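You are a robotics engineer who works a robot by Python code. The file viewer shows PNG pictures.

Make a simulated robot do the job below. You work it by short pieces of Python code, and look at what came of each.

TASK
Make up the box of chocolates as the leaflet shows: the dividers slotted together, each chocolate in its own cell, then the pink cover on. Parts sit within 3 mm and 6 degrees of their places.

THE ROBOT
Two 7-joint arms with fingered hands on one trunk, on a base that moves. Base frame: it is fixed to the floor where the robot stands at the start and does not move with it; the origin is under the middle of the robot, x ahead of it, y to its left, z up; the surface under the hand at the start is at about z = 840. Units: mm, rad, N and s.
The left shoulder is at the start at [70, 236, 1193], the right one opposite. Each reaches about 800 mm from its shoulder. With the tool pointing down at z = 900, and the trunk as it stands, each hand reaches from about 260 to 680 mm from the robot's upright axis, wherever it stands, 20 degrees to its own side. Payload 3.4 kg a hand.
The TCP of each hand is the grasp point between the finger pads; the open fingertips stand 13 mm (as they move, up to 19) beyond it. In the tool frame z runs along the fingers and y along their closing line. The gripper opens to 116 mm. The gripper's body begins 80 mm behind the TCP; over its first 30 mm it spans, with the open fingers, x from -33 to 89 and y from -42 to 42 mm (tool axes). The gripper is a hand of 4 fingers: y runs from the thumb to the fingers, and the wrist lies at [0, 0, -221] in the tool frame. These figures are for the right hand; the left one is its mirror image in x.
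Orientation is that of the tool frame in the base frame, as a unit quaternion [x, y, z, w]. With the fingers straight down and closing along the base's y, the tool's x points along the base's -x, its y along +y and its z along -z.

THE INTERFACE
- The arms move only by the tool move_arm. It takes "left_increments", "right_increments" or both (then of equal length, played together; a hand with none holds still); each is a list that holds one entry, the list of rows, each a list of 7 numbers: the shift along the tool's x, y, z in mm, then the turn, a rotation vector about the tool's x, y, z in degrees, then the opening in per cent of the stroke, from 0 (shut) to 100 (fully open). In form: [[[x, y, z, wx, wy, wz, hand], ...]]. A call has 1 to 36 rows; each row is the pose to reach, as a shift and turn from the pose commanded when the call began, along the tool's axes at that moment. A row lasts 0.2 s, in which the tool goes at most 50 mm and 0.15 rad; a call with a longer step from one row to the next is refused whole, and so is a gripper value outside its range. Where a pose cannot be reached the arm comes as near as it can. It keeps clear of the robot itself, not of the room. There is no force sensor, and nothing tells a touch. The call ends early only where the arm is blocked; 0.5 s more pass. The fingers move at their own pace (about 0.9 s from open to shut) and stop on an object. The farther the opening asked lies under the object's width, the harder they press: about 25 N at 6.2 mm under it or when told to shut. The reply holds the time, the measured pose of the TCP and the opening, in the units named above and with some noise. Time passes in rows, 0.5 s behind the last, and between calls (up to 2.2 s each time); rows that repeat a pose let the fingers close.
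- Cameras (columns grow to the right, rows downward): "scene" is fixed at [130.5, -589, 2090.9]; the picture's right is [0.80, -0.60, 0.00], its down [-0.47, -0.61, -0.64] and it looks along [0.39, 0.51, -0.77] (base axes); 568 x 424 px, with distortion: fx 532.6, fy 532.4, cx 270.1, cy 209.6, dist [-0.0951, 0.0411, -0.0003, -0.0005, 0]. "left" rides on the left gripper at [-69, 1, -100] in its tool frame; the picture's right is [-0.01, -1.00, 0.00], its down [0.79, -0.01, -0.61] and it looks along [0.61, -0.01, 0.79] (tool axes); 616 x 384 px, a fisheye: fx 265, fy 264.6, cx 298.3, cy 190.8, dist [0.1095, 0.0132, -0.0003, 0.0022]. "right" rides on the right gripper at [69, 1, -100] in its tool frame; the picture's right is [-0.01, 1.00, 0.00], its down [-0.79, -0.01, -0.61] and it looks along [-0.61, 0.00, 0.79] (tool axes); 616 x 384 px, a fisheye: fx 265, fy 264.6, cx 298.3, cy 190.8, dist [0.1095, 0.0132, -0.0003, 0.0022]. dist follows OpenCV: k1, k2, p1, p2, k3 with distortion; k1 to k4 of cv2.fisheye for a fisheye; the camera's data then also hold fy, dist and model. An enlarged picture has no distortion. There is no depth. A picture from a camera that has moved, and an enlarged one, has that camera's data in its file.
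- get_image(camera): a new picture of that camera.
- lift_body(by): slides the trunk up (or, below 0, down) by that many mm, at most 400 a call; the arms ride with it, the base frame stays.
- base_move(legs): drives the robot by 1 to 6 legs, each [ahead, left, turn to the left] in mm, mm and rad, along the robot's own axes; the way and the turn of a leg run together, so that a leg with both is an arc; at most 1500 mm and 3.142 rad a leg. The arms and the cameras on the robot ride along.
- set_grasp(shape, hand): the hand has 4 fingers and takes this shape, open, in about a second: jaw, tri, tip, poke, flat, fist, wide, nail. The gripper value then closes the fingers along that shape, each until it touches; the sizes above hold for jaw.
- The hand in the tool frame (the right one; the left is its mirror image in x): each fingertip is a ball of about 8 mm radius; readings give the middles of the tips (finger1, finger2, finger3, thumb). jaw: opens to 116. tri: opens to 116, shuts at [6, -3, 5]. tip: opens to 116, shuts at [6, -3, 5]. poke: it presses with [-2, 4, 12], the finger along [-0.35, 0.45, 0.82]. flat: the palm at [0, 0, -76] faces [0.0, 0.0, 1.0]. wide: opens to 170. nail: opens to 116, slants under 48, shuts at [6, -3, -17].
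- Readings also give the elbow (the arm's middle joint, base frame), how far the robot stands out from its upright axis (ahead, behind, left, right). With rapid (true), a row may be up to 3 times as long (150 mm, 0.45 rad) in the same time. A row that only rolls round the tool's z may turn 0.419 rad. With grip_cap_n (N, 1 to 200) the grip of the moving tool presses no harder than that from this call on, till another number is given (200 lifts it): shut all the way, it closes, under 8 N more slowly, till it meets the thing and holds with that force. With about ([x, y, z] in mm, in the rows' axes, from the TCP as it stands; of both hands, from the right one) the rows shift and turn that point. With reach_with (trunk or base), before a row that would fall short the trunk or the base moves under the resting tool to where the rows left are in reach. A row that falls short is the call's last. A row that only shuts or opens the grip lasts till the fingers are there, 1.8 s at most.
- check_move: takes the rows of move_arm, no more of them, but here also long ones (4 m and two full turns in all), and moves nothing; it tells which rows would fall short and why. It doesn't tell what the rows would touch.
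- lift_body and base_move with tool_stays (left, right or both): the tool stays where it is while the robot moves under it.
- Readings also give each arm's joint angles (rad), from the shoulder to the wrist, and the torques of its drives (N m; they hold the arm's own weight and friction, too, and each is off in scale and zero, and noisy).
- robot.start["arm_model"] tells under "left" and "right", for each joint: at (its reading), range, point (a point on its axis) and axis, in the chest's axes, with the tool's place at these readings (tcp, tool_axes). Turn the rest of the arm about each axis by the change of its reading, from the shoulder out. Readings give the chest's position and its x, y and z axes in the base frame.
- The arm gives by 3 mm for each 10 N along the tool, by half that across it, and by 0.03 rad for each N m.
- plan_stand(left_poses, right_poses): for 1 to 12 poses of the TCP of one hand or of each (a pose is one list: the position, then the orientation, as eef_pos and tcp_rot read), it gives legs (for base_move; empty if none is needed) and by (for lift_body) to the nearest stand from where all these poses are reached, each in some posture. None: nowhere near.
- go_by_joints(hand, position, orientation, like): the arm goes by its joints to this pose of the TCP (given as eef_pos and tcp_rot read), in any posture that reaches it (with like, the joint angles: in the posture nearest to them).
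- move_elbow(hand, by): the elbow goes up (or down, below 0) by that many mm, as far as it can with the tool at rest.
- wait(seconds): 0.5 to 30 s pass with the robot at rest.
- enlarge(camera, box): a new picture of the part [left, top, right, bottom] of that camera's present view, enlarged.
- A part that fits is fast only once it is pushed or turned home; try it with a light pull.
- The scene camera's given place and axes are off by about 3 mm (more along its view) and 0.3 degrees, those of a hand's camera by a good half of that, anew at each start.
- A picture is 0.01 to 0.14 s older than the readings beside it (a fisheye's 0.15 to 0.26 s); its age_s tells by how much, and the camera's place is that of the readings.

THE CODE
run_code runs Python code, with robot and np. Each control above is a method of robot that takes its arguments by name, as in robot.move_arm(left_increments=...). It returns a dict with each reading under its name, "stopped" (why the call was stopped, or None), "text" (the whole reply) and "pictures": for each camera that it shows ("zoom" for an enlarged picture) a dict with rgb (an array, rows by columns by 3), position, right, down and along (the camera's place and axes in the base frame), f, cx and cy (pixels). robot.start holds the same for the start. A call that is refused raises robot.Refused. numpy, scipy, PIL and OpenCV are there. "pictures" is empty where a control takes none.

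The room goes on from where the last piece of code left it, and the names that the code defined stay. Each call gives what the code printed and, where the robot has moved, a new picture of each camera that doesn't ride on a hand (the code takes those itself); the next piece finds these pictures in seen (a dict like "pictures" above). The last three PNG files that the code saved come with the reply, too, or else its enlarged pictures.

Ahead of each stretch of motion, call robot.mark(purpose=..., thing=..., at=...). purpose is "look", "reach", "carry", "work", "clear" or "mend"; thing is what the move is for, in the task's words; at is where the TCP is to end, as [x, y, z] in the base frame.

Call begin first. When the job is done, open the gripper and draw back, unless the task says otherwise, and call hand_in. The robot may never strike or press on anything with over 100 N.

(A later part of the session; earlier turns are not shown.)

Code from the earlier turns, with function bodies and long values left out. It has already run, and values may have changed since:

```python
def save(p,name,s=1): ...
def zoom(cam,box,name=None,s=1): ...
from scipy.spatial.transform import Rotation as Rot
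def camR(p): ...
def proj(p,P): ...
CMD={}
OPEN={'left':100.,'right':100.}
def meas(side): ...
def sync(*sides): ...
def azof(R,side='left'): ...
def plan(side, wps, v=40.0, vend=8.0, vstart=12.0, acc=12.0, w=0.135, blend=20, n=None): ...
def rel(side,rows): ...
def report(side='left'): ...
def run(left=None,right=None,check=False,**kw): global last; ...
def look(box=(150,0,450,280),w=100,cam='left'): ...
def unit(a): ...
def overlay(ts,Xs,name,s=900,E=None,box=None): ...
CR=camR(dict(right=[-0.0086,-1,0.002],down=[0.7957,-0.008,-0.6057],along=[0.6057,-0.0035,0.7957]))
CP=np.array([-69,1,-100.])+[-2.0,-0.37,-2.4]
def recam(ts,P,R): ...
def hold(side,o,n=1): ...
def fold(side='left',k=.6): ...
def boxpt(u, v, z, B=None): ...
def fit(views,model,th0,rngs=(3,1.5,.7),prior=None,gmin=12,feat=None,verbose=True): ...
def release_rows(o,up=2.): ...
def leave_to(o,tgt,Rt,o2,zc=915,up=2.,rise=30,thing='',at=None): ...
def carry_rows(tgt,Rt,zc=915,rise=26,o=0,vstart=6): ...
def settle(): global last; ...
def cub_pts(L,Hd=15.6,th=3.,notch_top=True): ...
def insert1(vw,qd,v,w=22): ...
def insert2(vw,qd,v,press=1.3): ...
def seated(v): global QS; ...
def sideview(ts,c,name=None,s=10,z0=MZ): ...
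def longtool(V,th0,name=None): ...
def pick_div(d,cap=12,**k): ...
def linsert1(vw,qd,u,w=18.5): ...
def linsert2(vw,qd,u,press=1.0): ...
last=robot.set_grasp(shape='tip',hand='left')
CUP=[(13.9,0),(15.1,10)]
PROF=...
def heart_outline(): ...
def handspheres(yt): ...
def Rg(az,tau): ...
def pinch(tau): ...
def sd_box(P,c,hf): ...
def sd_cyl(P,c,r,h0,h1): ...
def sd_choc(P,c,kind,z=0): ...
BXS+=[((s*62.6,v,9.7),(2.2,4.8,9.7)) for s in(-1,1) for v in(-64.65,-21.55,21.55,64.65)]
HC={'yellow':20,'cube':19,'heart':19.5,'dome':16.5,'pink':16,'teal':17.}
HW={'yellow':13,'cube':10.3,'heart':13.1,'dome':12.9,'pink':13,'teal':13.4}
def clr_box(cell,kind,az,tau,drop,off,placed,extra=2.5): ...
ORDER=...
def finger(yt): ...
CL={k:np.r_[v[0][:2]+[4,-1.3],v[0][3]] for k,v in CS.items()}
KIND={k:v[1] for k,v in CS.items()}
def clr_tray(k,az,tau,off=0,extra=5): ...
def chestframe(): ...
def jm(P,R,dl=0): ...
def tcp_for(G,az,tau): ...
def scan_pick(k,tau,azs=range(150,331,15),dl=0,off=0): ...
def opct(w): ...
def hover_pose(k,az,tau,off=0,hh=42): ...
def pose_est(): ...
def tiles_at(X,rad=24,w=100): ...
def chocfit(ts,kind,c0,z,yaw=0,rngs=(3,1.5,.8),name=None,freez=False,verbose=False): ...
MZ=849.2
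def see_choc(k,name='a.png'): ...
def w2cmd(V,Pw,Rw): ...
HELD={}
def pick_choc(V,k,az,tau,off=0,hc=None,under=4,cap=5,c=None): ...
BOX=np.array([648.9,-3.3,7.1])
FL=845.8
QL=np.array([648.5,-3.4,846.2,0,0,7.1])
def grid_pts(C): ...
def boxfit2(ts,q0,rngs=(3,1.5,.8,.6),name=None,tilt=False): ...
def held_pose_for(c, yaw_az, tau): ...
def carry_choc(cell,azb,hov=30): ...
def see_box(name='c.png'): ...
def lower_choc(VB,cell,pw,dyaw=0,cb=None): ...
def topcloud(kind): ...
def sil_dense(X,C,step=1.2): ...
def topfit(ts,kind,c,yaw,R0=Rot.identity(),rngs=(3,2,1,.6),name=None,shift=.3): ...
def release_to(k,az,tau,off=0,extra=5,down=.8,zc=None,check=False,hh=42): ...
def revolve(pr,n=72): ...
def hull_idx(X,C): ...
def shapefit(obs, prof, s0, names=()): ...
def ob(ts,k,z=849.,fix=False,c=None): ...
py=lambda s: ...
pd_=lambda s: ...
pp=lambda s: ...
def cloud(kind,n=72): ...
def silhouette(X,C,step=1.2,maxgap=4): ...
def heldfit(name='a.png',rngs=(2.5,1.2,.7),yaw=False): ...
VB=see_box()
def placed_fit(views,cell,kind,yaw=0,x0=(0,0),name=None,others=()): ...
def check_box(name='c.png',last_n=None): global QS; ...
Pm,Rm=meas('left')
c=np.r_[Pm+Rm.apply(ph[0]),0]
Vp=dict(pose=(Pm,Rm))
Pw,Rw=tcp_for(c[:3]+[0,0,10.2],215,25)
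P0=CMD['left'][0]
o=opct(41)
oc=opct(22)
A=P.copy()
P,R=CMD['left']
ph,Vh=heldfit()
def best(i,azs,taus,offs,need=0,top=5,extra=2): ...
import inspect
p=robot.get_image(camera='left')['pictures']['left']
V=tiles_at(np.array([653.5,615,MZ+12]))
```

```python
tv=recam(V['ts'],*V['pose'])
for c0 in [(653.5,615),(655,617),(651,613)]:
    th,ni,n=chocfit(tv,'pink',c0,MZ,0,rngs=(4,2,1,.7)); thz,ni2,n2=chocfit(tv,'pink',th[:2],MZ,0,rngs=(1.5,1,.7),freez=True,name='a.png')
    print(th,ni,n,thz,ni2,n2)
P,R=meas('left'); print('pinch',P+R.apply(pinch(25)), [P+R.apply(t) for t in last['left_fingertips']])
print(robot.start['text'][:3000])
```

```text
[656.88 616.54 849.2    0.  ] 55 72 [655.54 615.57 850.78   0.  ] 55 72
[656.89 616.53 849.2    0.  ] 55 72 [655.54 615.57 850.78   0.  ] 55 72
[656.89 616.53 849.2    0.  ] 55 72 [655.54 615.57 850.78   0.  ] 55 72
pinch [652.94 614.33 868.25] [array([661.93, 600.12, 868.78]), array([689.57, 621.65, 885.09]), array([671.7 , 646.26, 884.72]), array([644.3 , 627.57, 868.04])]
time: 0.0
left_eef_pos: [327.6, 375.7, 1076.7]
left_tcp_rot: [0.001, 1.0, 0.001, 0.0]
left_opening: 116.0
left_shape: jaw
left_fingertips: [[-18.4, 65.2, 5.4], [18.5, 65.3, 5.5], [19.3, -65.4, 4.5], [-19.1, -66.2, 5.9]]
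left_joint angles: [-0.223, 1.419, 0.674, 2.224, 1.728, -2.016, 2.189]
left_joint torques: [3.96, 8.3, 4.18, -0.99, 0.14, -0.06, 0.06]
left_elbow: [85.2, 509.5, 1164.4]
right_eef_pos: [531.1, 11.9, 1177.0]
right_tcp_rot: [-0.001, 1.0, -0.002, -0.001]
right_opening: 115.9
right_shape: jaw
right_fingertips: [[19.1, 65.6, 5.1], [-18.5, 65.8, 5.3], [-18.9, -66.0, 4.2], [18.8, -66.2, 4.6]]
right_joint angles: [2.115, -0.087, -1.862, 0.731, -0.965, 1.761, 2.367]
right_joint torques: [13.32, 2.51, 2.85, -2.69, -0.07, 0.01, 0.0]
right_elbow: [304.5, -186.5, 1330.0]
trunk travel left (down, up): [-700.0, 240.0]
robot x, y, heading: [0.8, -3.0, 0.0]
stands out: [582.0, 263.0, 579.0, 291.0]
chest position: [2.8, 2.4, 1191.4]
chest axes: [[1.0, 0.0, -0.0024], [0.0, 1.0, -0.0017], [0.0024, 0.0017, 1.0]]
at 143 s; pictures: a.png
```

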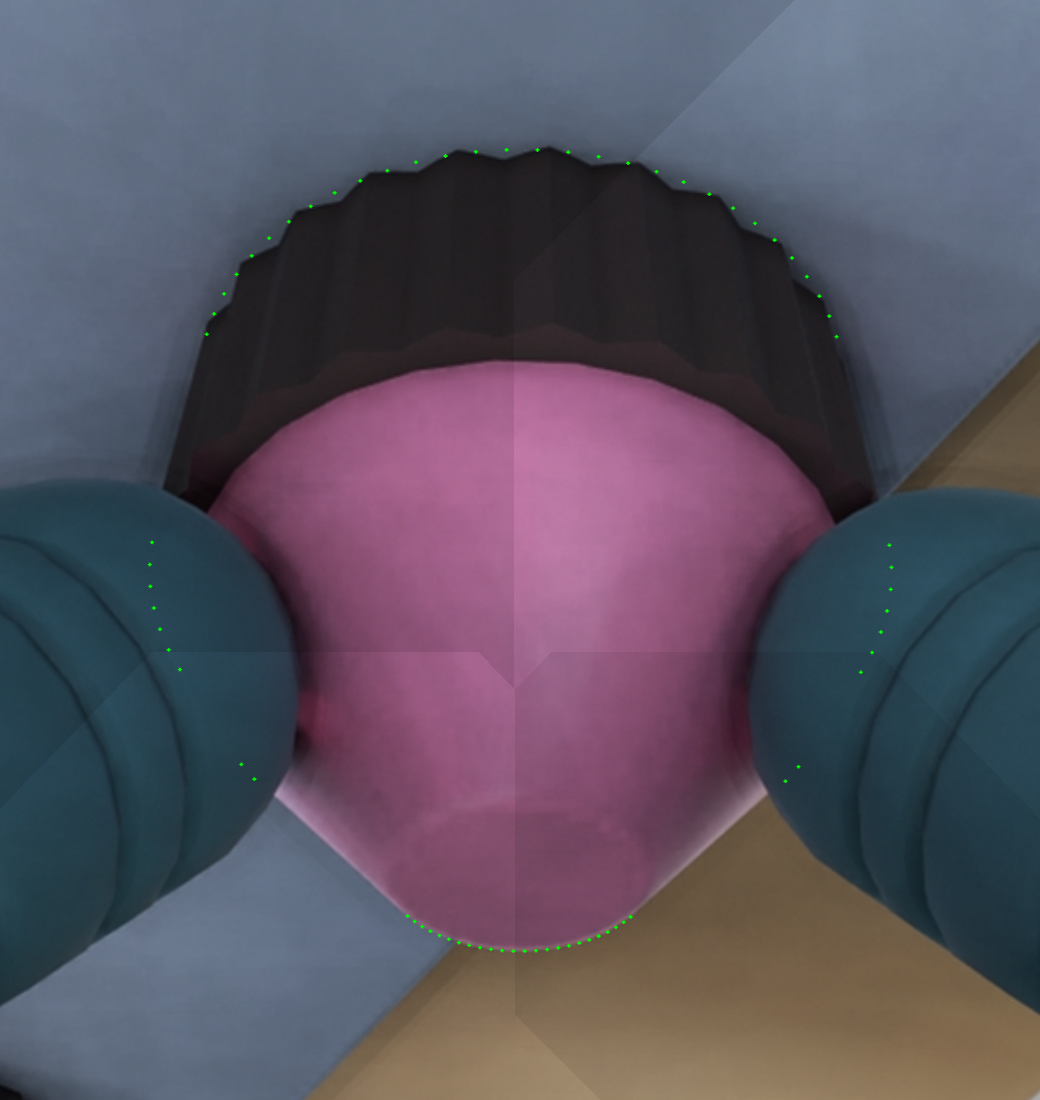

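```python
print(CUP,PROF)
P,R=meas('left'); print('before',P,CMD['left'][0])
robot.mark(purpose='mend',thing='pink chocolate',at=[666,624,870])
run(hold('left',opct(40)),grip_cap_n=5)
print(last['left_fingertips'],last['left_opening'])
CL['p2']=np.array([656,616,0.])
V=see_choc('p2')
P,R=meas('left'); print('after',P,'pinch',P+R.apply(pinch(25)),last['left_fingertips'])
```

```text
[(13.7, 0), (15.14, 10.5)] {'yellow': [(np.float64(12.796606861673535), 10.5), (np.float64(12.796606861673535), np.float64(23.067389349918205)), (np.float64(12.396606861673535), np.float64(24.067389349918205)), (np.float64(11.396606861673535), np.float64(24.567389349918205))], 'dome': [(np.float64(13.762954501648238), np.float64(12.457350981499452)), (np.float64(13.687559596846516), np.float64(13.85777433292495)), (np.float64(13.462200924795754), np.float64(15.242854353054806)), (np.float64(13.089347562266274), np.float64(16.597415815341847)), (np.float64(12.573084568722534), np.float64(17.906617860945044)), (np.float64(11.919068229556775), np.float64(19.15611659828463)), (np.float64(11.13446408464261), np.float64(20.332222257719895)), (np.float64(10.227868421180698), np.float64(21.422049179530127)), (np.float64(9.209214090977262), np.float64(22.413656991899035)), (np.float64(8.089661684041138), np.float64(23.296181432127028)), (np.float64(6.881477250824121), np.float64(24.05995337776685)), (np.float64(5.597897912805378), np.float64(24.696604783552523)), (np.float64(4.2529868338184915), np.float64(25.19916036345439)), (np.float64(2.8614791410855793), np.float64(25.562114013372522)), (np.float64(1.4386204840799237), np.float64(25.781489137165487))], 'pink': [(13.4, 10.5), (np.float64(12.582172798872294), np.float64(15.293944054892007)), (np.float64(5.25062901067601), np.float64(24.313676838780022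)), (np.float64(4.650629010676011), np.float64(24.71367683878002))], 'teal': [(13.5, 10.5), (13.5, 18.2), (12.7, 19.2), (7.5, 23.8), (6.8, 24.7)]}
before [665.5 623.  880.5] [665.1  624.58 879.53]
left t 144.0 P [665.9 625.9 879.1] dP [ 0.8   1.32 -0.43] az 214.7 dR [0.06, -0.03, -0.35] open 39.9 q [-0.84, 0.17, 1.3, 1.75, 0.68, -1.2, -1.18] elb [298.0, 476.0, 1092.0] chz 1272.2
[[-18.9, 27.7, 5.1], [18.9, 27.1, 3.3], [18.6, -27.5, 4.8], [-18.7, -27.7, 5.0]] 39.9
p2 fit [656.99 618.81 849.2    0.  ] free z [655.81 618.06 850.25   0.  ] 72 72 expected [656. 616.   0.]
after [666. 626. 879.] pinch [653.44 617.33 866.75] [[-19.4, 28.1, 3.6], [18.9, 27.1, 3.3], [19.0, -27.4, 5.5], [-18.7, -27.7, 5.0]]
at 144 s; pictures: scene, a.png
```

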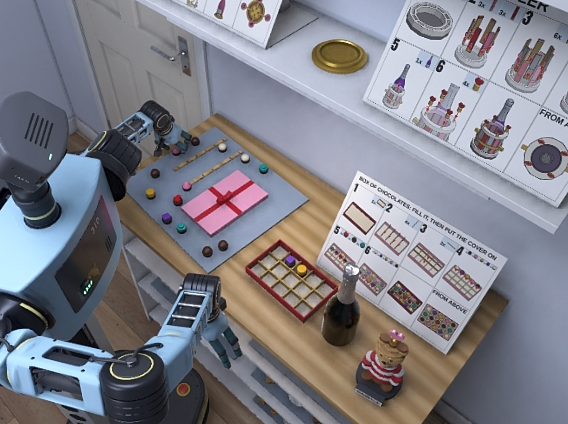

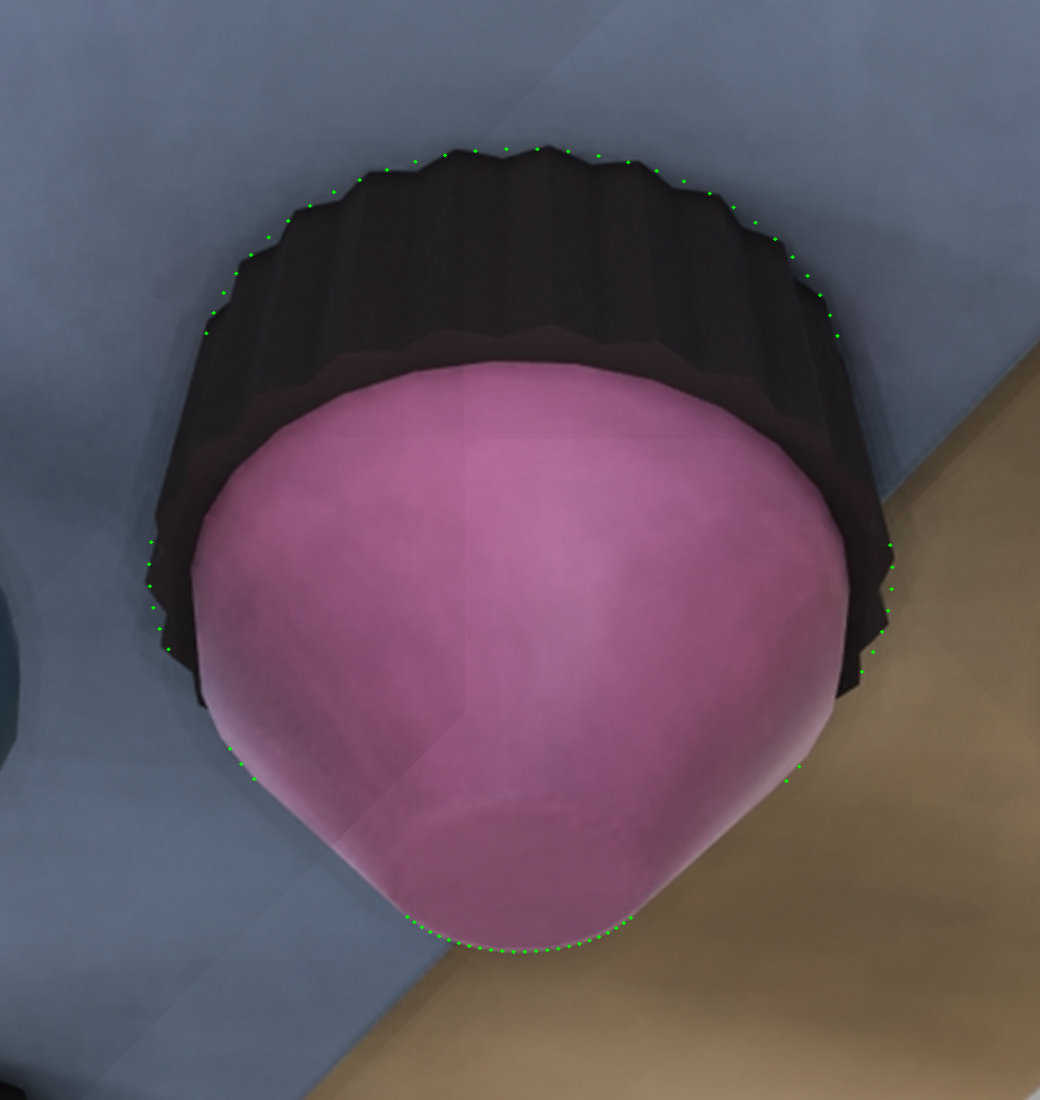

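```python
import cv2
from PIL import Image
a=p['rgb'].astype(np.uint8); b=V['p']['rgb'].astype(np.uint8)
print(p['position'],V['p']['position'],p.get('age_s'),V['p'].get('age_s'))
ga,gb=[cv2.cvtColor(x,cv2.COLOR_RGB2GRAY) for x in(a,b)]
pts=np.array([[300,100],[172,76],[165,128],[108,190],[15,165],[505,110],[460,75],[30,130],[345,318]],np.float32)[:,None]
q,st,e=cv2.calcOpticalFlowPyrLK(ga,gb,pts,None,winSize=(17,17)); print(np.c_[pts[:,0],(q-pts)[:,0],e])
Image.fromarray(np.dstack([ga,gb,gb])).resize((1232,768),Image.BICUBIC).save('b.png')
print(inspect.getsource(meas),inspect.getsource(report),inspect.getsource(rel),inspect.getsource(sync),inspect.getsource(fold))
```

```text
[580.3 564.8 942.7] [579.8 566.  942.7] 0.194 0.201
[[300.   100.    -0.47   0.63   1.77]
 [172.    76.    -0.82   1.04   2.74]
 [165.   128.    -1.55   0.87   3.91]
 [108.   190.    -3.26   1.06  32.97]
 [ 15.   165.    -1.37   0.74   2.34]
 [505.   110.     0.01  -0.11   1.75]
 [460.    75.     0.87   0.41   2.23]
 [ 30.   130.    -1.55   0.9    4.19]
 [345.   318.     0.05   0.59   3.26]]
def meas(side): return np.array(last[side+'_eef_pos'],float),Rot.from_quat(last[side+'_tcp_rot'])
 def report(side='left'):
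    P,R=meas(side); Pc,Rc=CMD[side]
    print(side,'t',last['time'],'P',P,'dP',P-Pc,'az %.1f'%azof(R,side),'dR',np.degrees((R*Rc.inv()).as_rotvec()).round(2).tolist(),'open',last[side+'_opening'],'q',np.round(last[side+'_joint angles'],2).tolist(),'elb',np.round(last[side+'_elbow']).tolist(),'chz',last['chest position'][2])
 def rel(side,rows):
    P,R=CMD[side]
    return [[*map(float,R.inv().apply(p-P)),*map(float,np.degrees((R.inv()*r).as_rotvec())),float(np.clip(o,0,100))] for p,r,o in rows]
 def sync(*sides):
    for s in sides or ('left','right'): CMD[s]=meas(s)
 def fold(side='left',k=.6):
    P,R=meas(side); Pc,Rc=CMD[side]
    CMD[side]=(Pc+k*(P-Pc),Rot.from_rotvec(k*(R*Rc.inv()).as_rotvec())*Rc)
at 144 s; pictures: b.png
```

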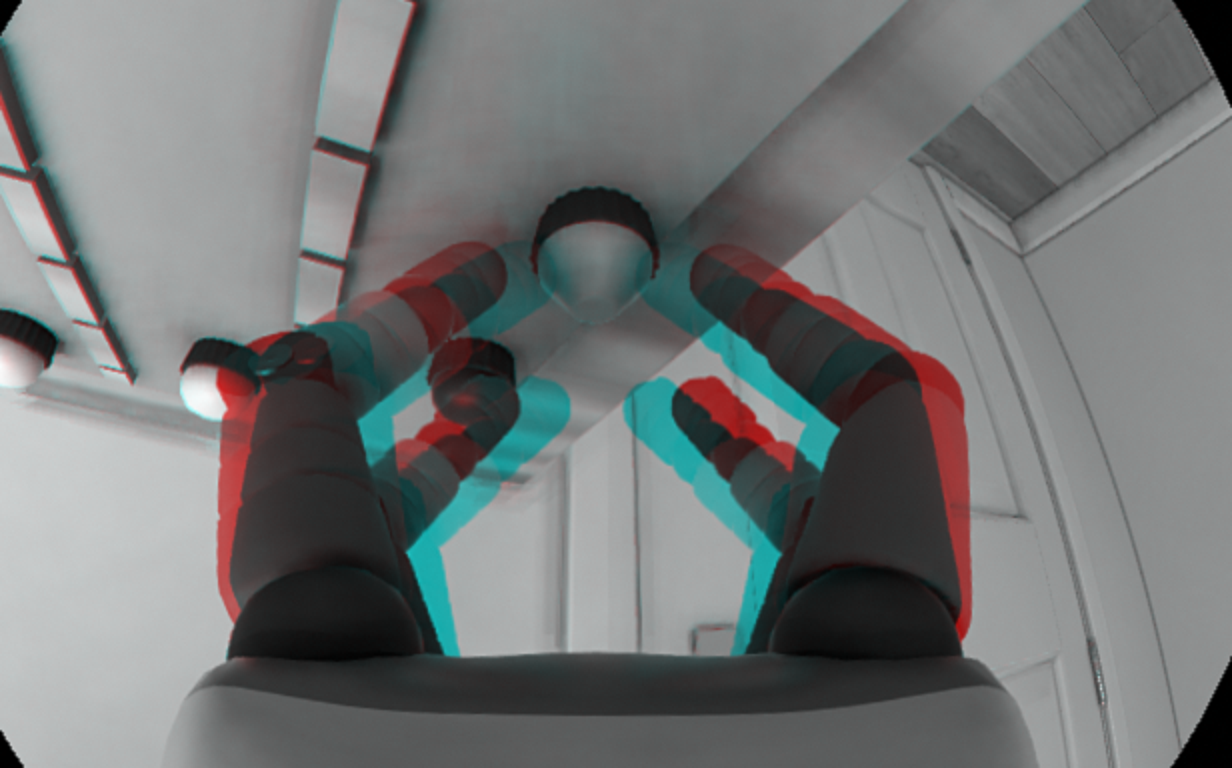

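```python
print(CP,CR)
W=look((215,95,385,235),90); tt=recam(W['ts'],np.zeros(3),Rot.identity())
def ballsil(c,r=8,n=48):
    d=np.array(c)-CP; L=np.linalg.norm(d); e=d/L; a=unit(np.cross(e,[0,1,0])); b=np.cross(e,a); t=np.linspace(0,2*np.pi,n,endpoint=False)
    cc=CP+e*(L-r*r/L); rr=r*np.sqrt(1-r*r/L/L); U=np.cos(t)[:,None]*a+np.sin(t)[:,None]*b; T=-np.sin(t)[:,None]*a+np.cos(t)[:,None]*b
    return cc+rr*U,T,U
Xs=[(ballsil(c)[0]-CP)@CR.T for c in [[-19,27.7,4.7],[-19,-27.7,4.7],[19,27.5,4.7],[19,-27.5,4.7]]]
overlay(tt,Xs,'a.png')
```

```text
[ -71.      0.63 -102.4 ] [[-0.01 -1.    0.  ]
 [ 0.8  -0.01 -0.61]
 [ 0.61 -0.    0.8 ]]
at 144 s; pictures: a.png
```

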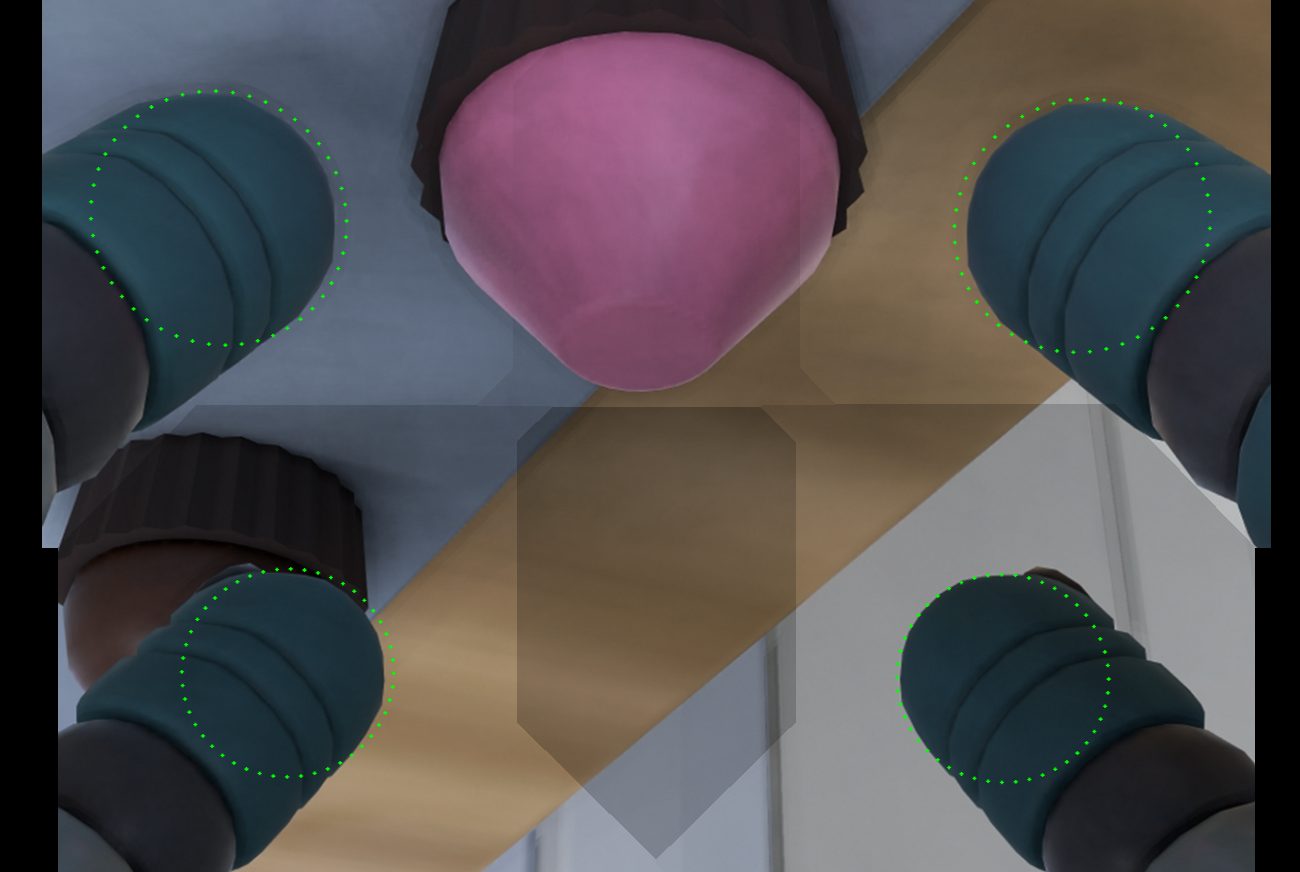

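```python
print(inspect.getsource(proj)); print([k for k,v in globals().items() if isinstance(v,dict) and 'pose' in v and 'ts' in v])
ps=robot.start['pictures']['left']; print({k:v for k,v in ps.items() if k!='rgb'})
def draw_balls(p,tips,cp,name,s=6,box=None):
    q=dict(p); q['position']=np.array(cp); q['right'],q['down'],q['along']=CR
    im=cv2.resize(p['rgb'].astype(np.uint8),None,fx=s,fy=s,interpolation=cv2.INTER_CUBIC)
    for col,c_ in zip([(0,255,0),(255,0,0)],[CP,np.array([-69,1,-100.])]):
        q['position']=c_
        for c in tips:
            for u,v in proj(q,ballsil(c)[0]): cv2.circle(im,(int((u+.5)*s*8),int((v+.5)*s*8)),8,col,-1,cv2.LINE_AA,3)
    if box: im=im[box[1]*s:box[3]*s,box[0]*s:box[2]*s]
    Image.fromarray(im).save(name)
draw_balls(ps,[[-19,66,5],[19,66,5],[19,-66,5],[-19,-66,5]],CP,'a.png',s=5,box=(130,110,470,240))
```

```text
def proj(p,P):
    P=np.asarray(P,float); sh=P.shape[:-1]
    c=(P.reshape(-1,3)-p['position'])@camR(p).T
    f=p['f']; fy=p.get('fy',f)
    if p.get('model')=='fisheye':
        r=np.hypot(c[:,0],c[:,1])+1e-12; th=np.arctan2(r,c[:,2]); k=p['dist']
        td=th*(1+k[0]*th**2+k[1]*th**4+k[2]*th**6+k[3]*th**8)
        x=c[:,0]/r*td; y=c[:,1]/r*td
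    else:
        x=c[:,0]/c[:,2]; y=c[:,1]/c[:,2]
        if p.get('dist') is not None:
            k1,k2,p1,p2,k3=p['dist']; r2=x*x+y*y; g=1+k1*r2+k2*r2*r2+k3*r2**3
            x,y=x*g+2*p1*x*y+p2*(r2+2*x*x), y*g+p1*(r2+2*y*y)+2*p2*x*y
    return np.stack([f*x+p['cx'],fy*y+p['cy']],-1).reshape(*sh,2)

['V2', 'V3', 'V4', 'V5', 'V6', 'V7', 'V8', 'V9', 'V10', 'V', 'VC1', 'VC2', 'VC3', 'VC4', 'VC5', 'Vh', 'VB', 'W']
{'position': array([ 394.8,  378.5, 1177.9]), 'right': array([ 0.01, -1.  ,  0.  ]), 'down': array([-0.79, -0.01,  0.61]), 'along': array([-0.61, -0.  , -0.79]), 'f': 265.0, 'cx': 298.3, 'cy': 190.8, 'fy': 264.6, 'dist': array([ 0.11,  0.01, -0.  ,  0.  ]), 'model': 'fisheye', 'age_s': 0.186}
at 144 s; pictures: a.png
```

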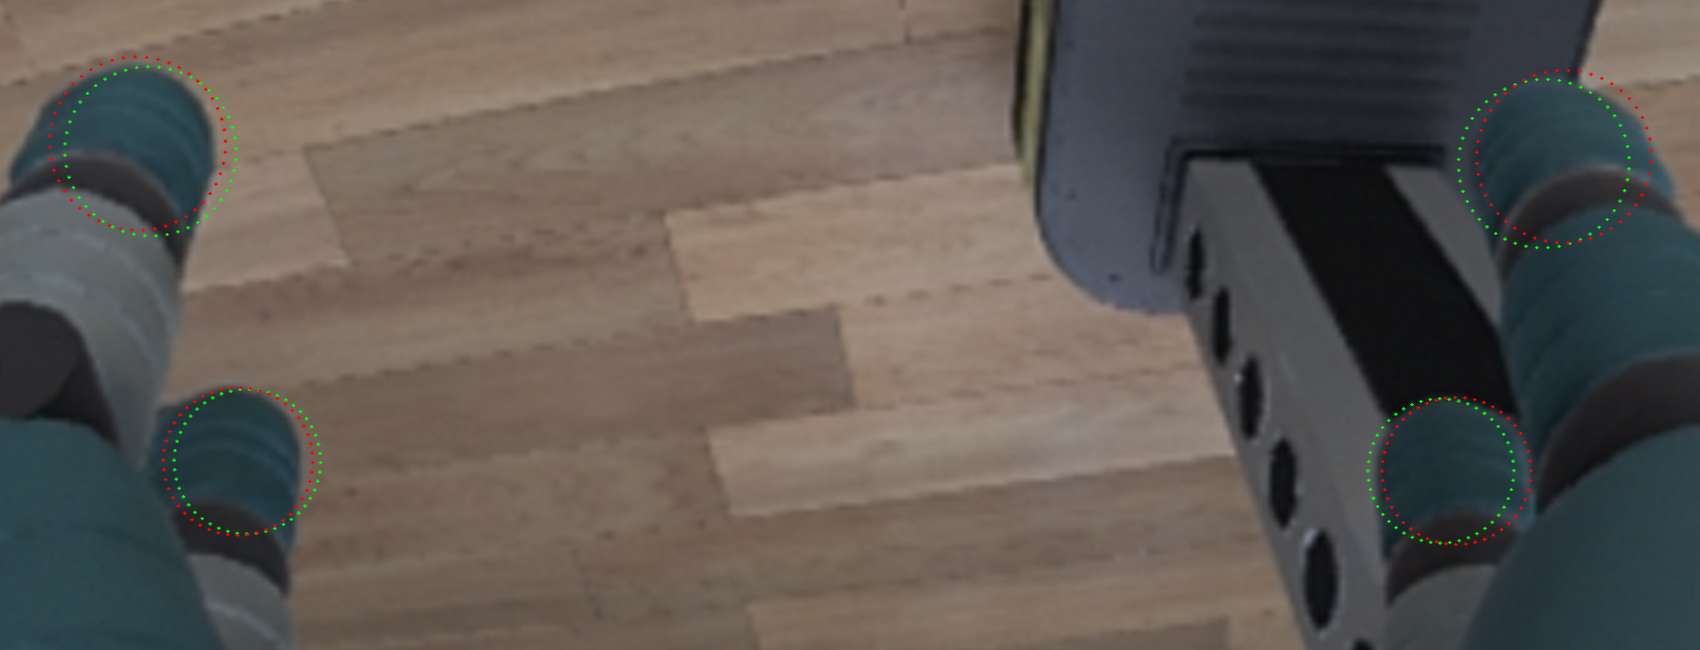

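```python
for k in ['V2','V3','V4','V5','V6','V7','V8','V9','V10','VC1','VC2','VC3','VC4','VC5','Vh','VB']:
    v=globals()[k]; P,R=v['pose']; print(k,P,'az %.0f'%azof(R,'left'),'zaxis',R.apply([0,0,1]),len(v['ts']),[x for x in v if x not in('pose','p','ts','cmd')])
print(QL,BOX,FL)
```

```text
V2 [665.  518.8 890.2] az 276 zaxis [-0.01 -0.   -1.  ] 16 []
V3 [669.4 506.8 864.3] az 276 zaxis [-0. -0. -1.] 8 []
V4 [634.3  60.9 925.1] az 187 zaxis [ 0.01  0.   -1.  ] 33 []
V5 [630.8  59.9 892.5] az 186 zaxis [ 0.01 -0.   -1.  ] 28 ['q']
V6 [631.1  59.8 881.1] az 186 zaxis [ 0.01 -0.03 -1.  ] 28 ['q']
V7 [630.6  59.9 859.1] az 186 zaxis [ 0.01 -0.03 -1.  ] 28 ['q']
V8 [706.9 510.9 889.4] az 275 zaxis [-0. -0. -1.] 8 []
V9 [635.6  17.8 895.1] az 187 zaxis [ 0.  0. -1.] 28 ['q']
V10 [635.9  17.3 884.3] az 186 zaxis [-0.  0. -1.] 28 ['q']
VC1 [741.2 513.4 888.9] az 275 zaxis [-0. -0. -1.] 26 []
VC2 [629.2 510.7 893.7] az 276 zaxis [-0.   -0.01 -1.  ] 16 []
VC3 [726.8 205.3 891.6] az 186 zaxis [ 0.01  0.   -1.  ] 12 []
VC4 [810.2 320.4 892.4] az 278 zaxis [-0. -0. -1.] 16 []
VC5 [591.8 504.3 924.8] az 222 zaxis [ 0. -0. -1.] 20 []
Vh [665.5 623.  880.5] az 215 zaxis [ 0.34  0.24 -0.91] 4 []
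VB [700.6  46.  907.5] az 187 zaxis [ 0.42  0.05 -0.9 ] 12 ['TL', 'cb', 'Rb']
[648.5  -3.4 846.2   0.    0.    7.1] [648.9  -3.3   7.1] 845.8
at 144 s; pictures: none, as the robot has not moved
```

```python
TL=VB['TL']; print(TL[0]['position'])
C=TL[0]['position']; M=camR(TL[0])
def placed_fitz(ts,cell,kind,others=(),name=None,x0=(0,0,0)):
    c=np.array([*cell,0.]); x=np.array(x0,float); X0=cloud(kind); C=ts[0]['position']; M=camR(ts[0])
    for rng in (3,2,1,.6):
        P,T=silhouette(X0,C-c-x); Pw=P+c+x; dd=unit(C-Pw); Q=(Pw[:,None]+dd[:,None]*np.arange(1,70,1.)[None,:,None]).reshape(-1,3); vis=np.ones(len(Q),bool)
        for cc,hf in BXS: vis&=sd_box(Q,np.array(cc),np.array(hf))>.4
        vis=vis.reshape(len(P),-1).all(1); P,T=P[vis],T[vis]
        m=lambda x,k:((P+c+x-C)@M.T,T@M.T)
        x,E=fit([ts],m,x,(rng,),prior=lambda t:t*.01,gmin=12,verbose=False)
    r=np.where(E[0][2],np.einsum('ij,ij->i',unit(m(x,0)[0]),E[0][1]),9)
    if name: overlay(ts,[m(x,0)[0]],name)
    return x,int((abs(r)<.35).sum()),len(r)
print(placed_fitz(TL,(43.1,0),'yellow',name='a.png',x0=(-1,0,0)))
print(placed_fit([TL],(43.1,0),'yellow')[:3])
print(VB['cb'])
```

```text
[-47.65  41.04 123.94]
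(array([-2.61, -0.33,  0.38]), 53, 54)
(array([-2.23, -0.48,  0.  ]), 52, 53)
[44.57 42.16 29.9 ]
at 144 s; pictures: a.png
```

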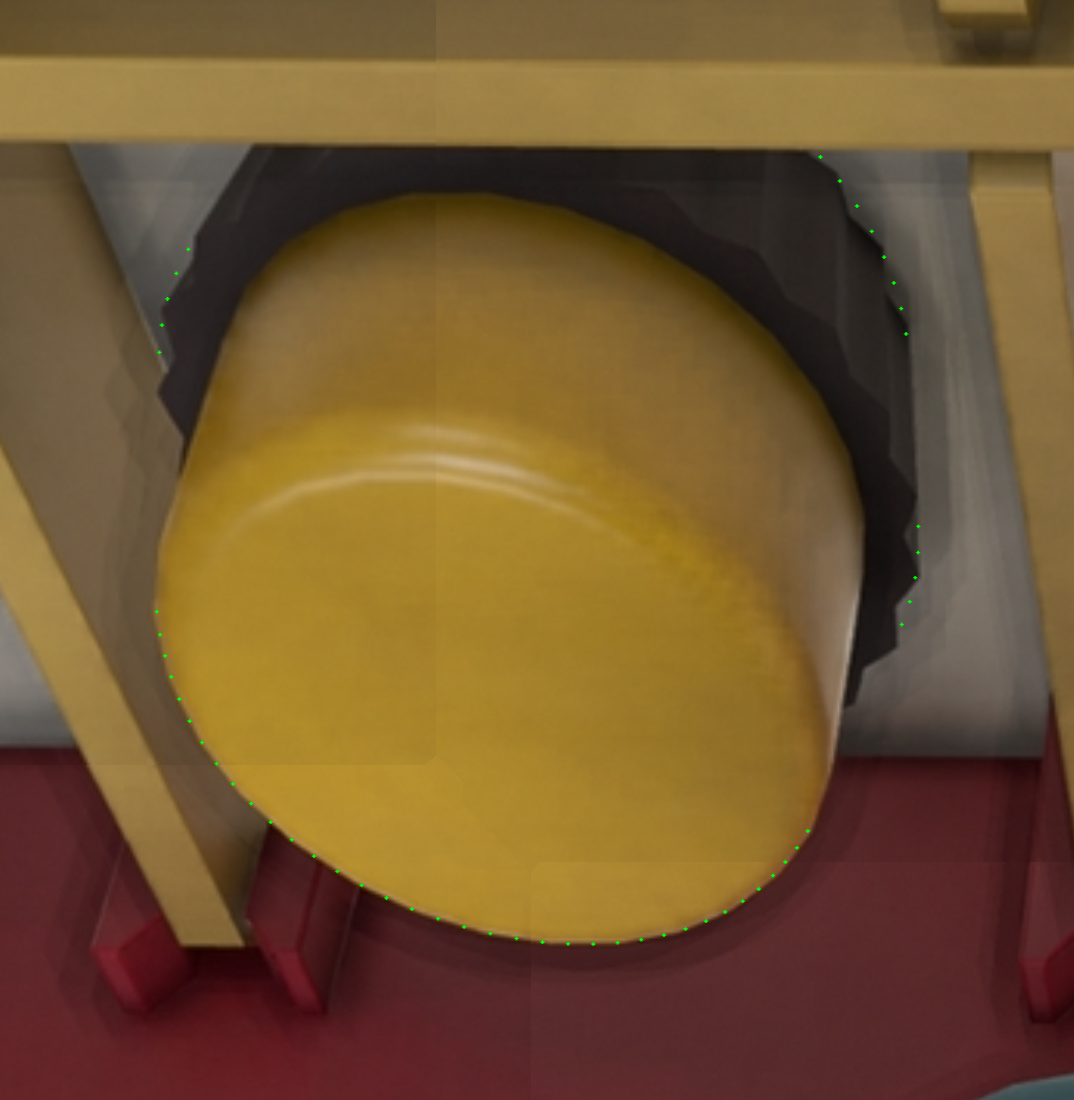

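```python
DEL=4.8
def pinch0(tau): return np.array([-19. if tau>0 else 19.,0,4.7])
def pinch(tau): q=pinch0(tau); return q-DEL*unit(q-CP)
print(pinch(25),pinch(-25))
def pick_choc(V,k,az,tau,off=0,hc=None,under=4,cap=5,c=None,hw=None):
    kind=KIND[k]; hc=hc or HC[kind]; c=V['c'] if c is None else c; hw=hw or HW[kind]
    lean=np.sign(tau)*np.array([np.cos(np.radians(az)),np.sin(np.radians(az)),0])
    Pw,Rw=tcp_for(c[:3]+[0,0,hc]+lean*off,az,tau); P,R=w2cmd(V,Pw,Rw)
    z0=CMD['left'][0][2]; A=P.copy(); A[2]=min(z0-3,P[2]+14) if z0-P[2]>14 else P[2]+(z0-P[2])*.35; o=OPEN['left']
    rows=plan('left',[(A,R,o),(P,R,o)],v=12,vstart=7,vend=3,acc=5,blend=5)
    oc=opct(2*hw-under); run(rows+[(P,R,o),(P,R,oc)],grip_cap_n=cap); print(last['left_fingertips'])
    HELD.update(k=k,kind=kind,p=Rw.inv().apply(c[:3]-Pw),R=Rw.inv()*Rot.from_euler('z',c[3],degrees=True),hc=hc,tau=tau,off=off,o=oc,hw=hw)
robot.mark(purpose='mend',thing='pink chocolate',at=[671,629,869])
pick_choc(V,'p2',215,25,hc=9.6,under=4,cap=5)
settle(); print(last['left_fingertips'])
(hp,hR),Vh=heldfit('a.png')
z=zoom('left',[220,70,380,230],'b.png')
```

```text
[-21.1    0.03   0.38] [15.91  0.02  1.03]
left t 146.8 P [670.3 626.3 870.5] dP [-0.15 -1.31  0.91] az 215.4 dR [0.03, 0.12, 0.05] open 24.8 q [-0.82, 0.2, 1.29, 1.7, 0.67, -1.18, -1.18] elb [307.0, 476.0, 1087.0] chz 1272.2
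[[-19.0, 21.9, 5.6], [19.2, 16.2, 3.7], [19.5, -16.5, 3.6], [-18.1, -20.3, 4.7]]
[[-18.2, 21.6, 3.7], [19.0, 18.7, 4.1], [19.3, -19.2, 4.5], [-17.5, -20.6, 4.9]]
n 78 inl 71 med 0.040
in-hand shift [-0.84  0.79  0.59  0.    0.  ] with pitch free [-0.78  0.81  0.77 -0.87  0.  ]
at 147 s; pictures: scene, a.png, b.png
```

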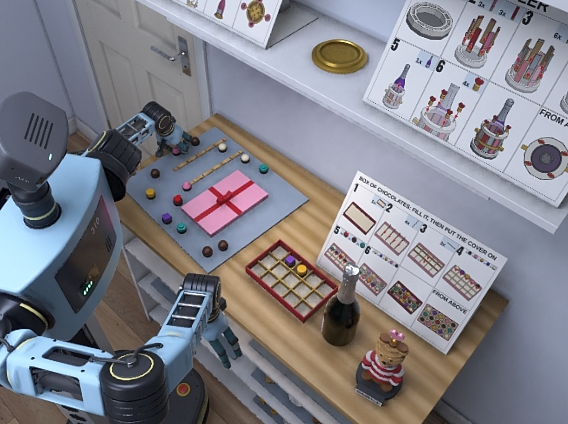

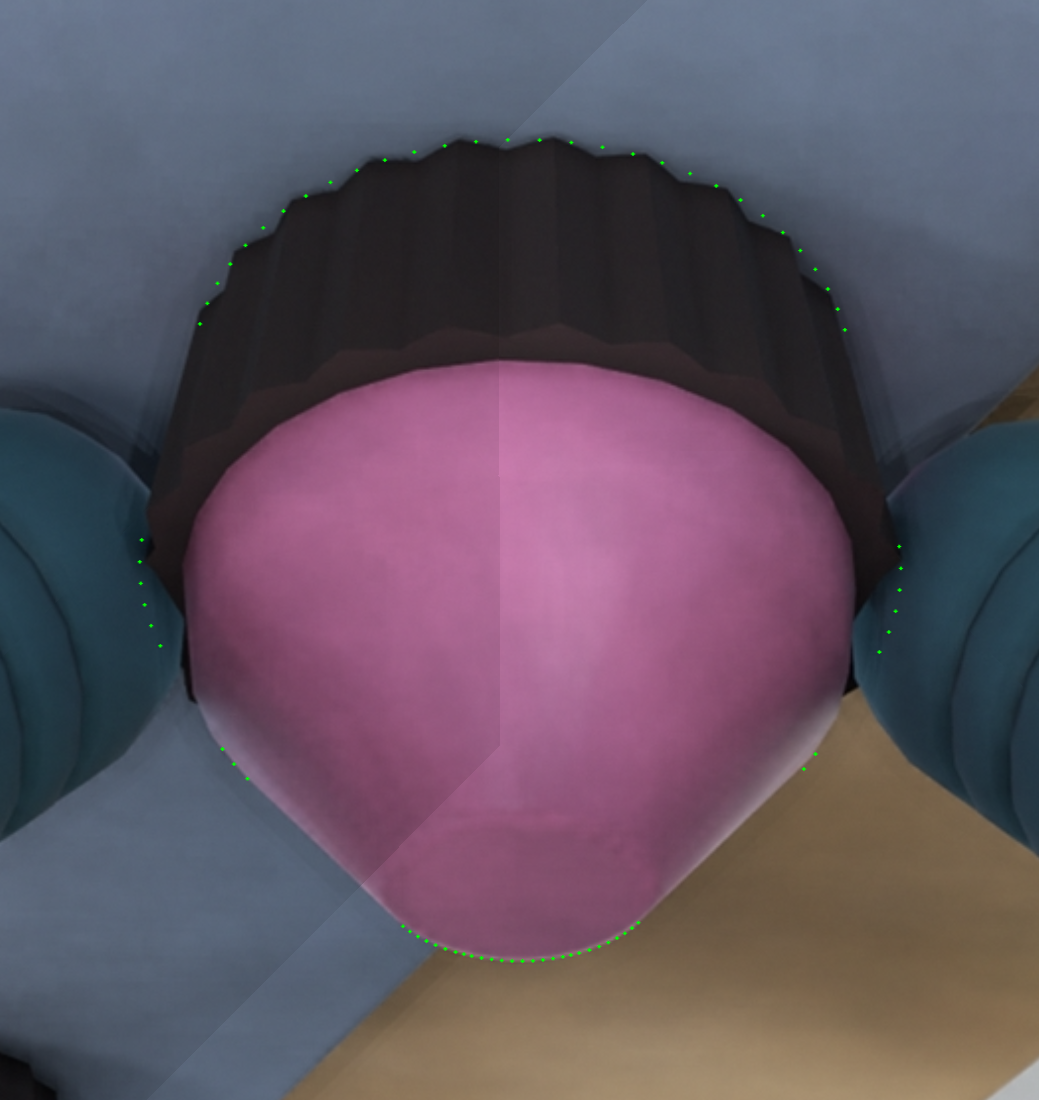

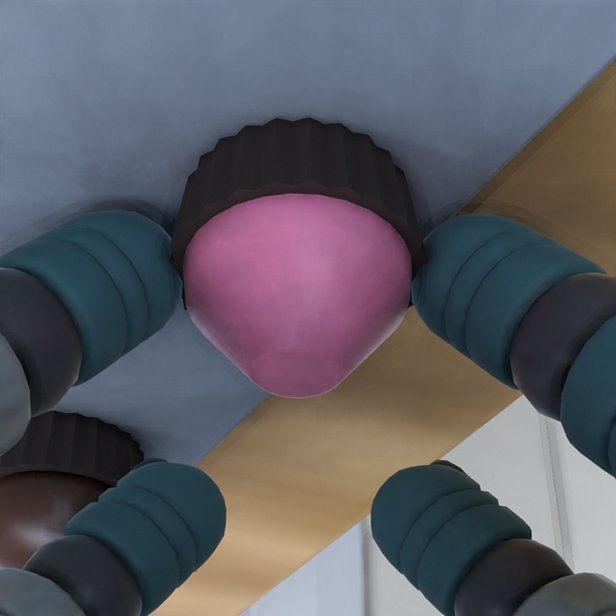

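```python
robot.mark(purpose='carry',thing='pink chocolate',at=[672,628,890])
P,R=CMD['left']; o=HELD['o']
run([(P+[0,0,d],R,o) for d in (4,11,19)])
settle(); print(last['left_fingertips'])
(hp,hR),Vh=heldfit('a.png')
z=zoom('left',[220,70,380,230],'b.png')
```

```text
left t 148.4 P [669.9 626.7 888.4] dP [-0.55 -0.91 -0.19] az 215.3 dR [0.05, 0.13, -0.05] open 24.7 q [-0.83, 0.19, 1.32, 1.75, 0.68, -1.23, -1.18] elb [300.0, 478.0, 1089.0] chz 1272.1
[[-18.9, 22.6, 4.4], [18.9, 19.7, 4.7], [19.7, -19.1, 5.3], [-17.5, -20.6, 4.9]]
n 79 inl 72 med 0.036
in-hand shift [-0.57  1.03  2.2   0.    0.  ] with pitch free [-0.61  1.02  2.03  0.77  0.  ]
at 149 s; pictures: scene, a.png, b.png
```

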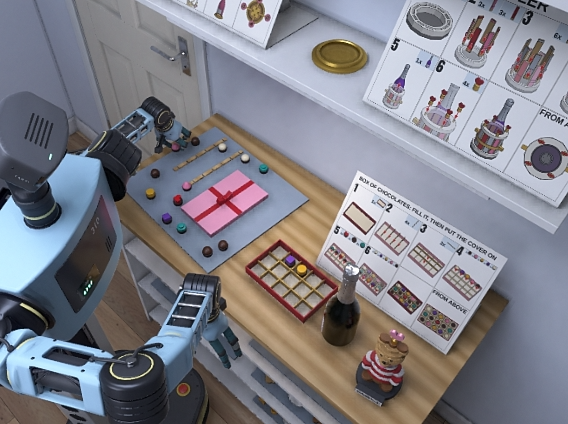

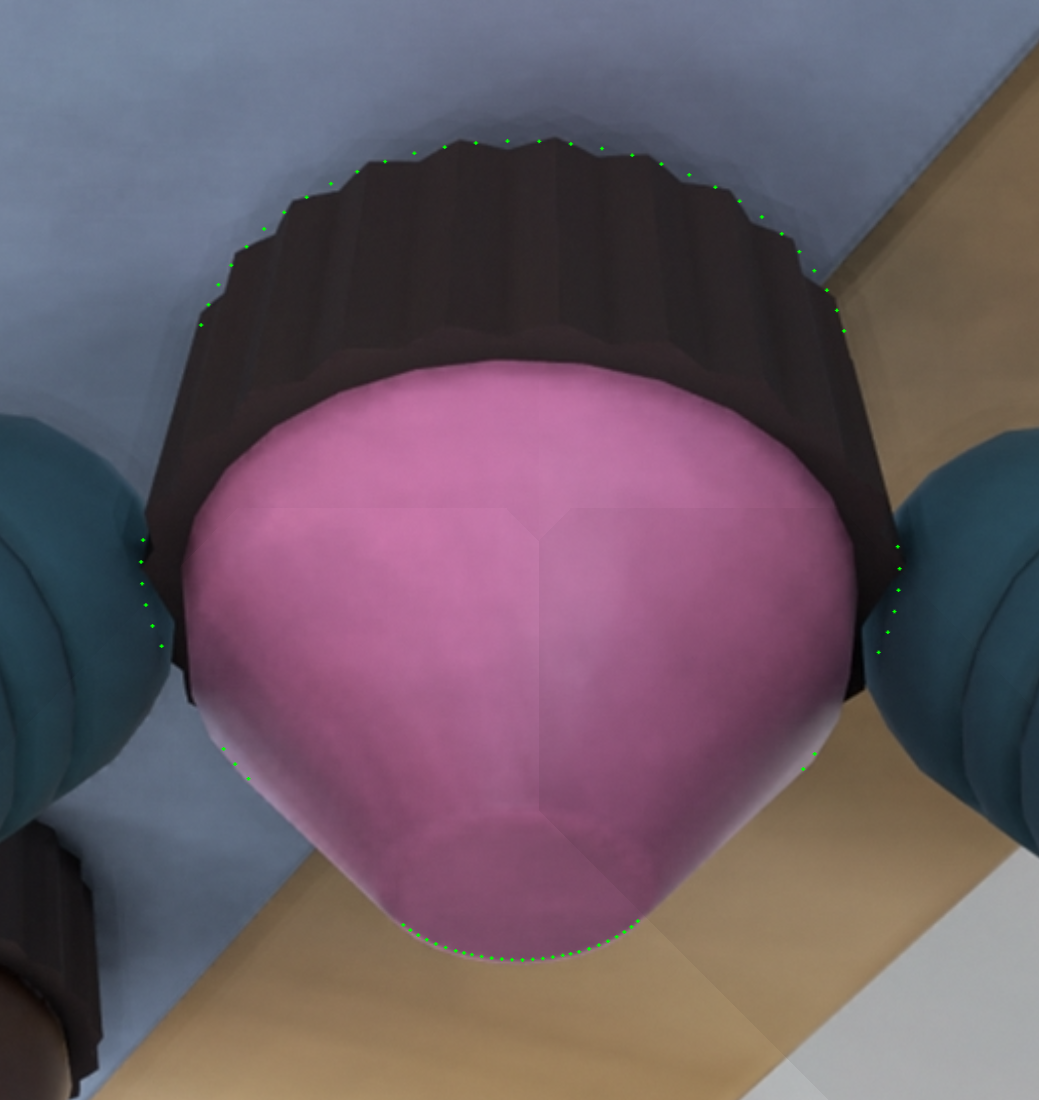

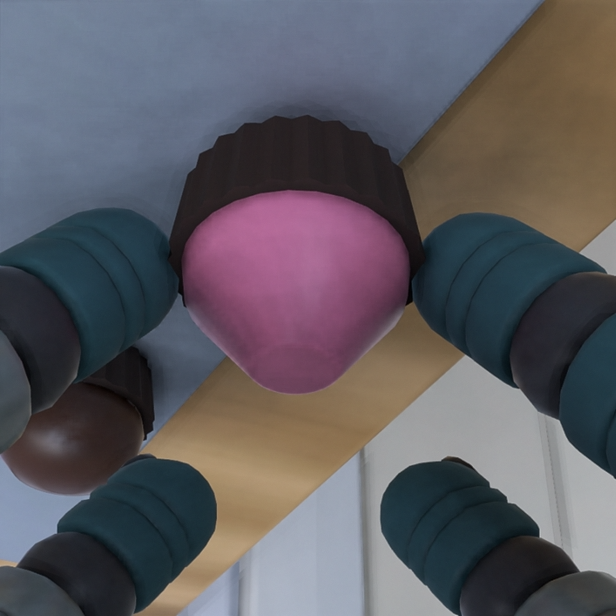

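```python
last=robot.wait(seconds=1.0); print(last['time'],last['left_fingertips'])
(hp,hR),Vh=heldfit('a.png')
```

```text
149.9 [[-18.9, 22.6, 4.4], [18.9, 19.7, 4.7], [19.7, -19.1, 5.3], [-17.5, -20.6, 4.9]]
n 79 inl 72 med 0.039
in-hand shift [-0.59  1.    2.1   0.    0.  ] with pitch free [-0.64  1.    1.92  0.75  0.  ]
at 150 s; pictures: scene, a.png
```

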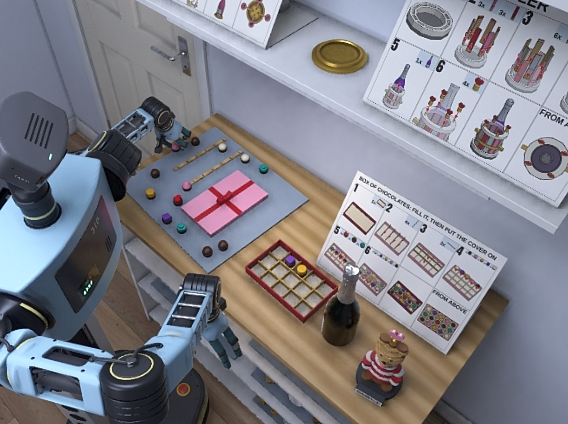

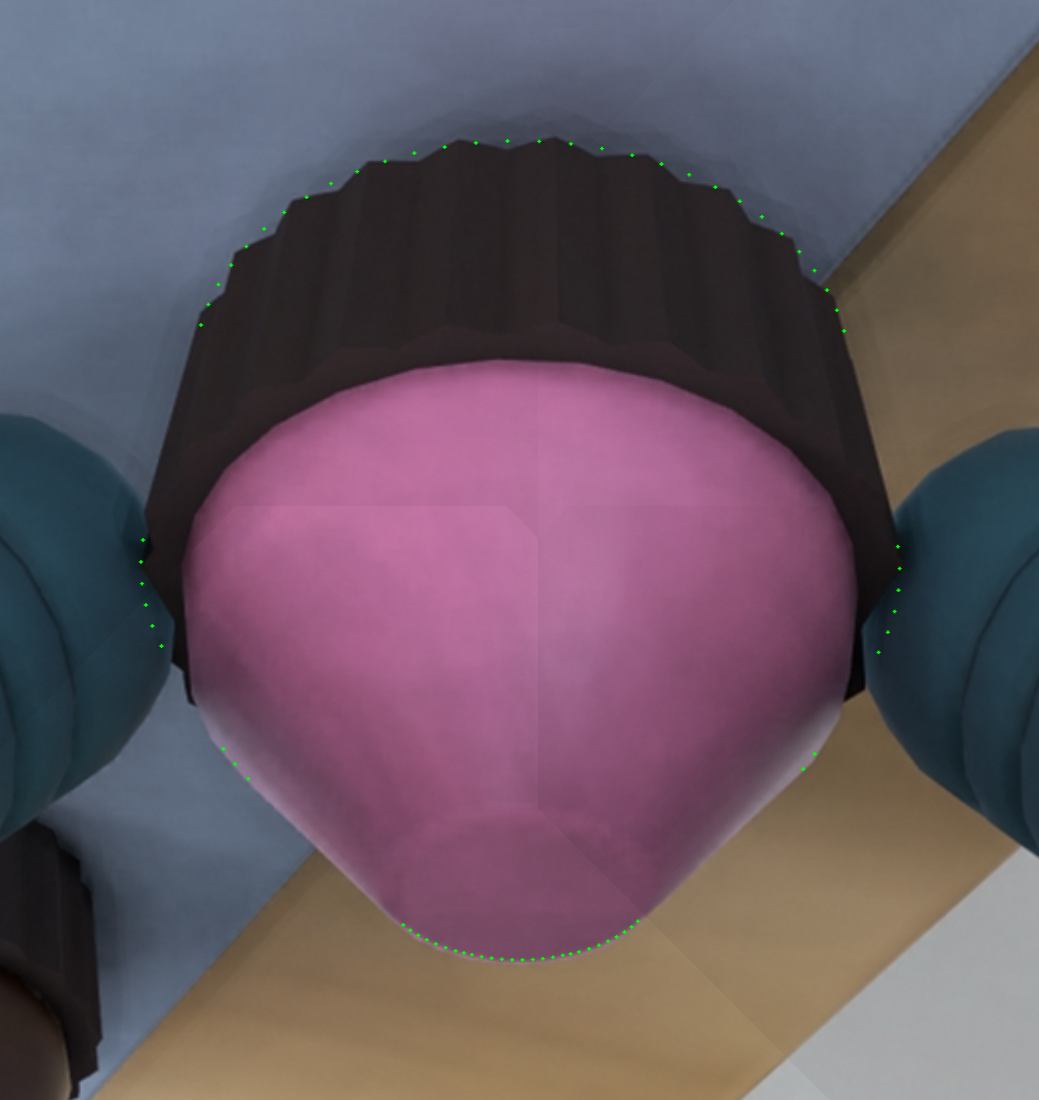

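```python
HELD['p']=hp
carry_choc((43.1,-43.1),203)
VB=see_box()
```

```text
left t 154.6 P [712.9 -30.  896.3] dP [ 0.32  0.52 -0.51] az 210.2 dR [-0.14, -0.03, 0.02] open 24.3 q [0.47, 0.1, -0.16, 1.4, -0.29, -1.81, -0.13] elb [468.0, 178.0, 1042.0] chz 1271.8
box [648.03  -2.55 845.57   0.     0.     7.1 ] n 190 inl 176
n 78 inl 68 med 0.057
in-hand shift [-0.43  0.09  0.55  0.    0.  ] with pitch free [-0.53  0.11  0.16  1.57  0.  ]
chocolate base in box [ 43.95 -44.07  28.8 ] axis [ 0.09  0.25 57.3 ] pinch [ 43.37 -43.08  41.22] [[-18.9, 22.6, 4.4], [18.9, 19.7, 4.7], [19.7, -19.1, 5.3], [-17.5, -20.6, 4.9]]
at 155 s; pictures: scene, c.png, a.png
```

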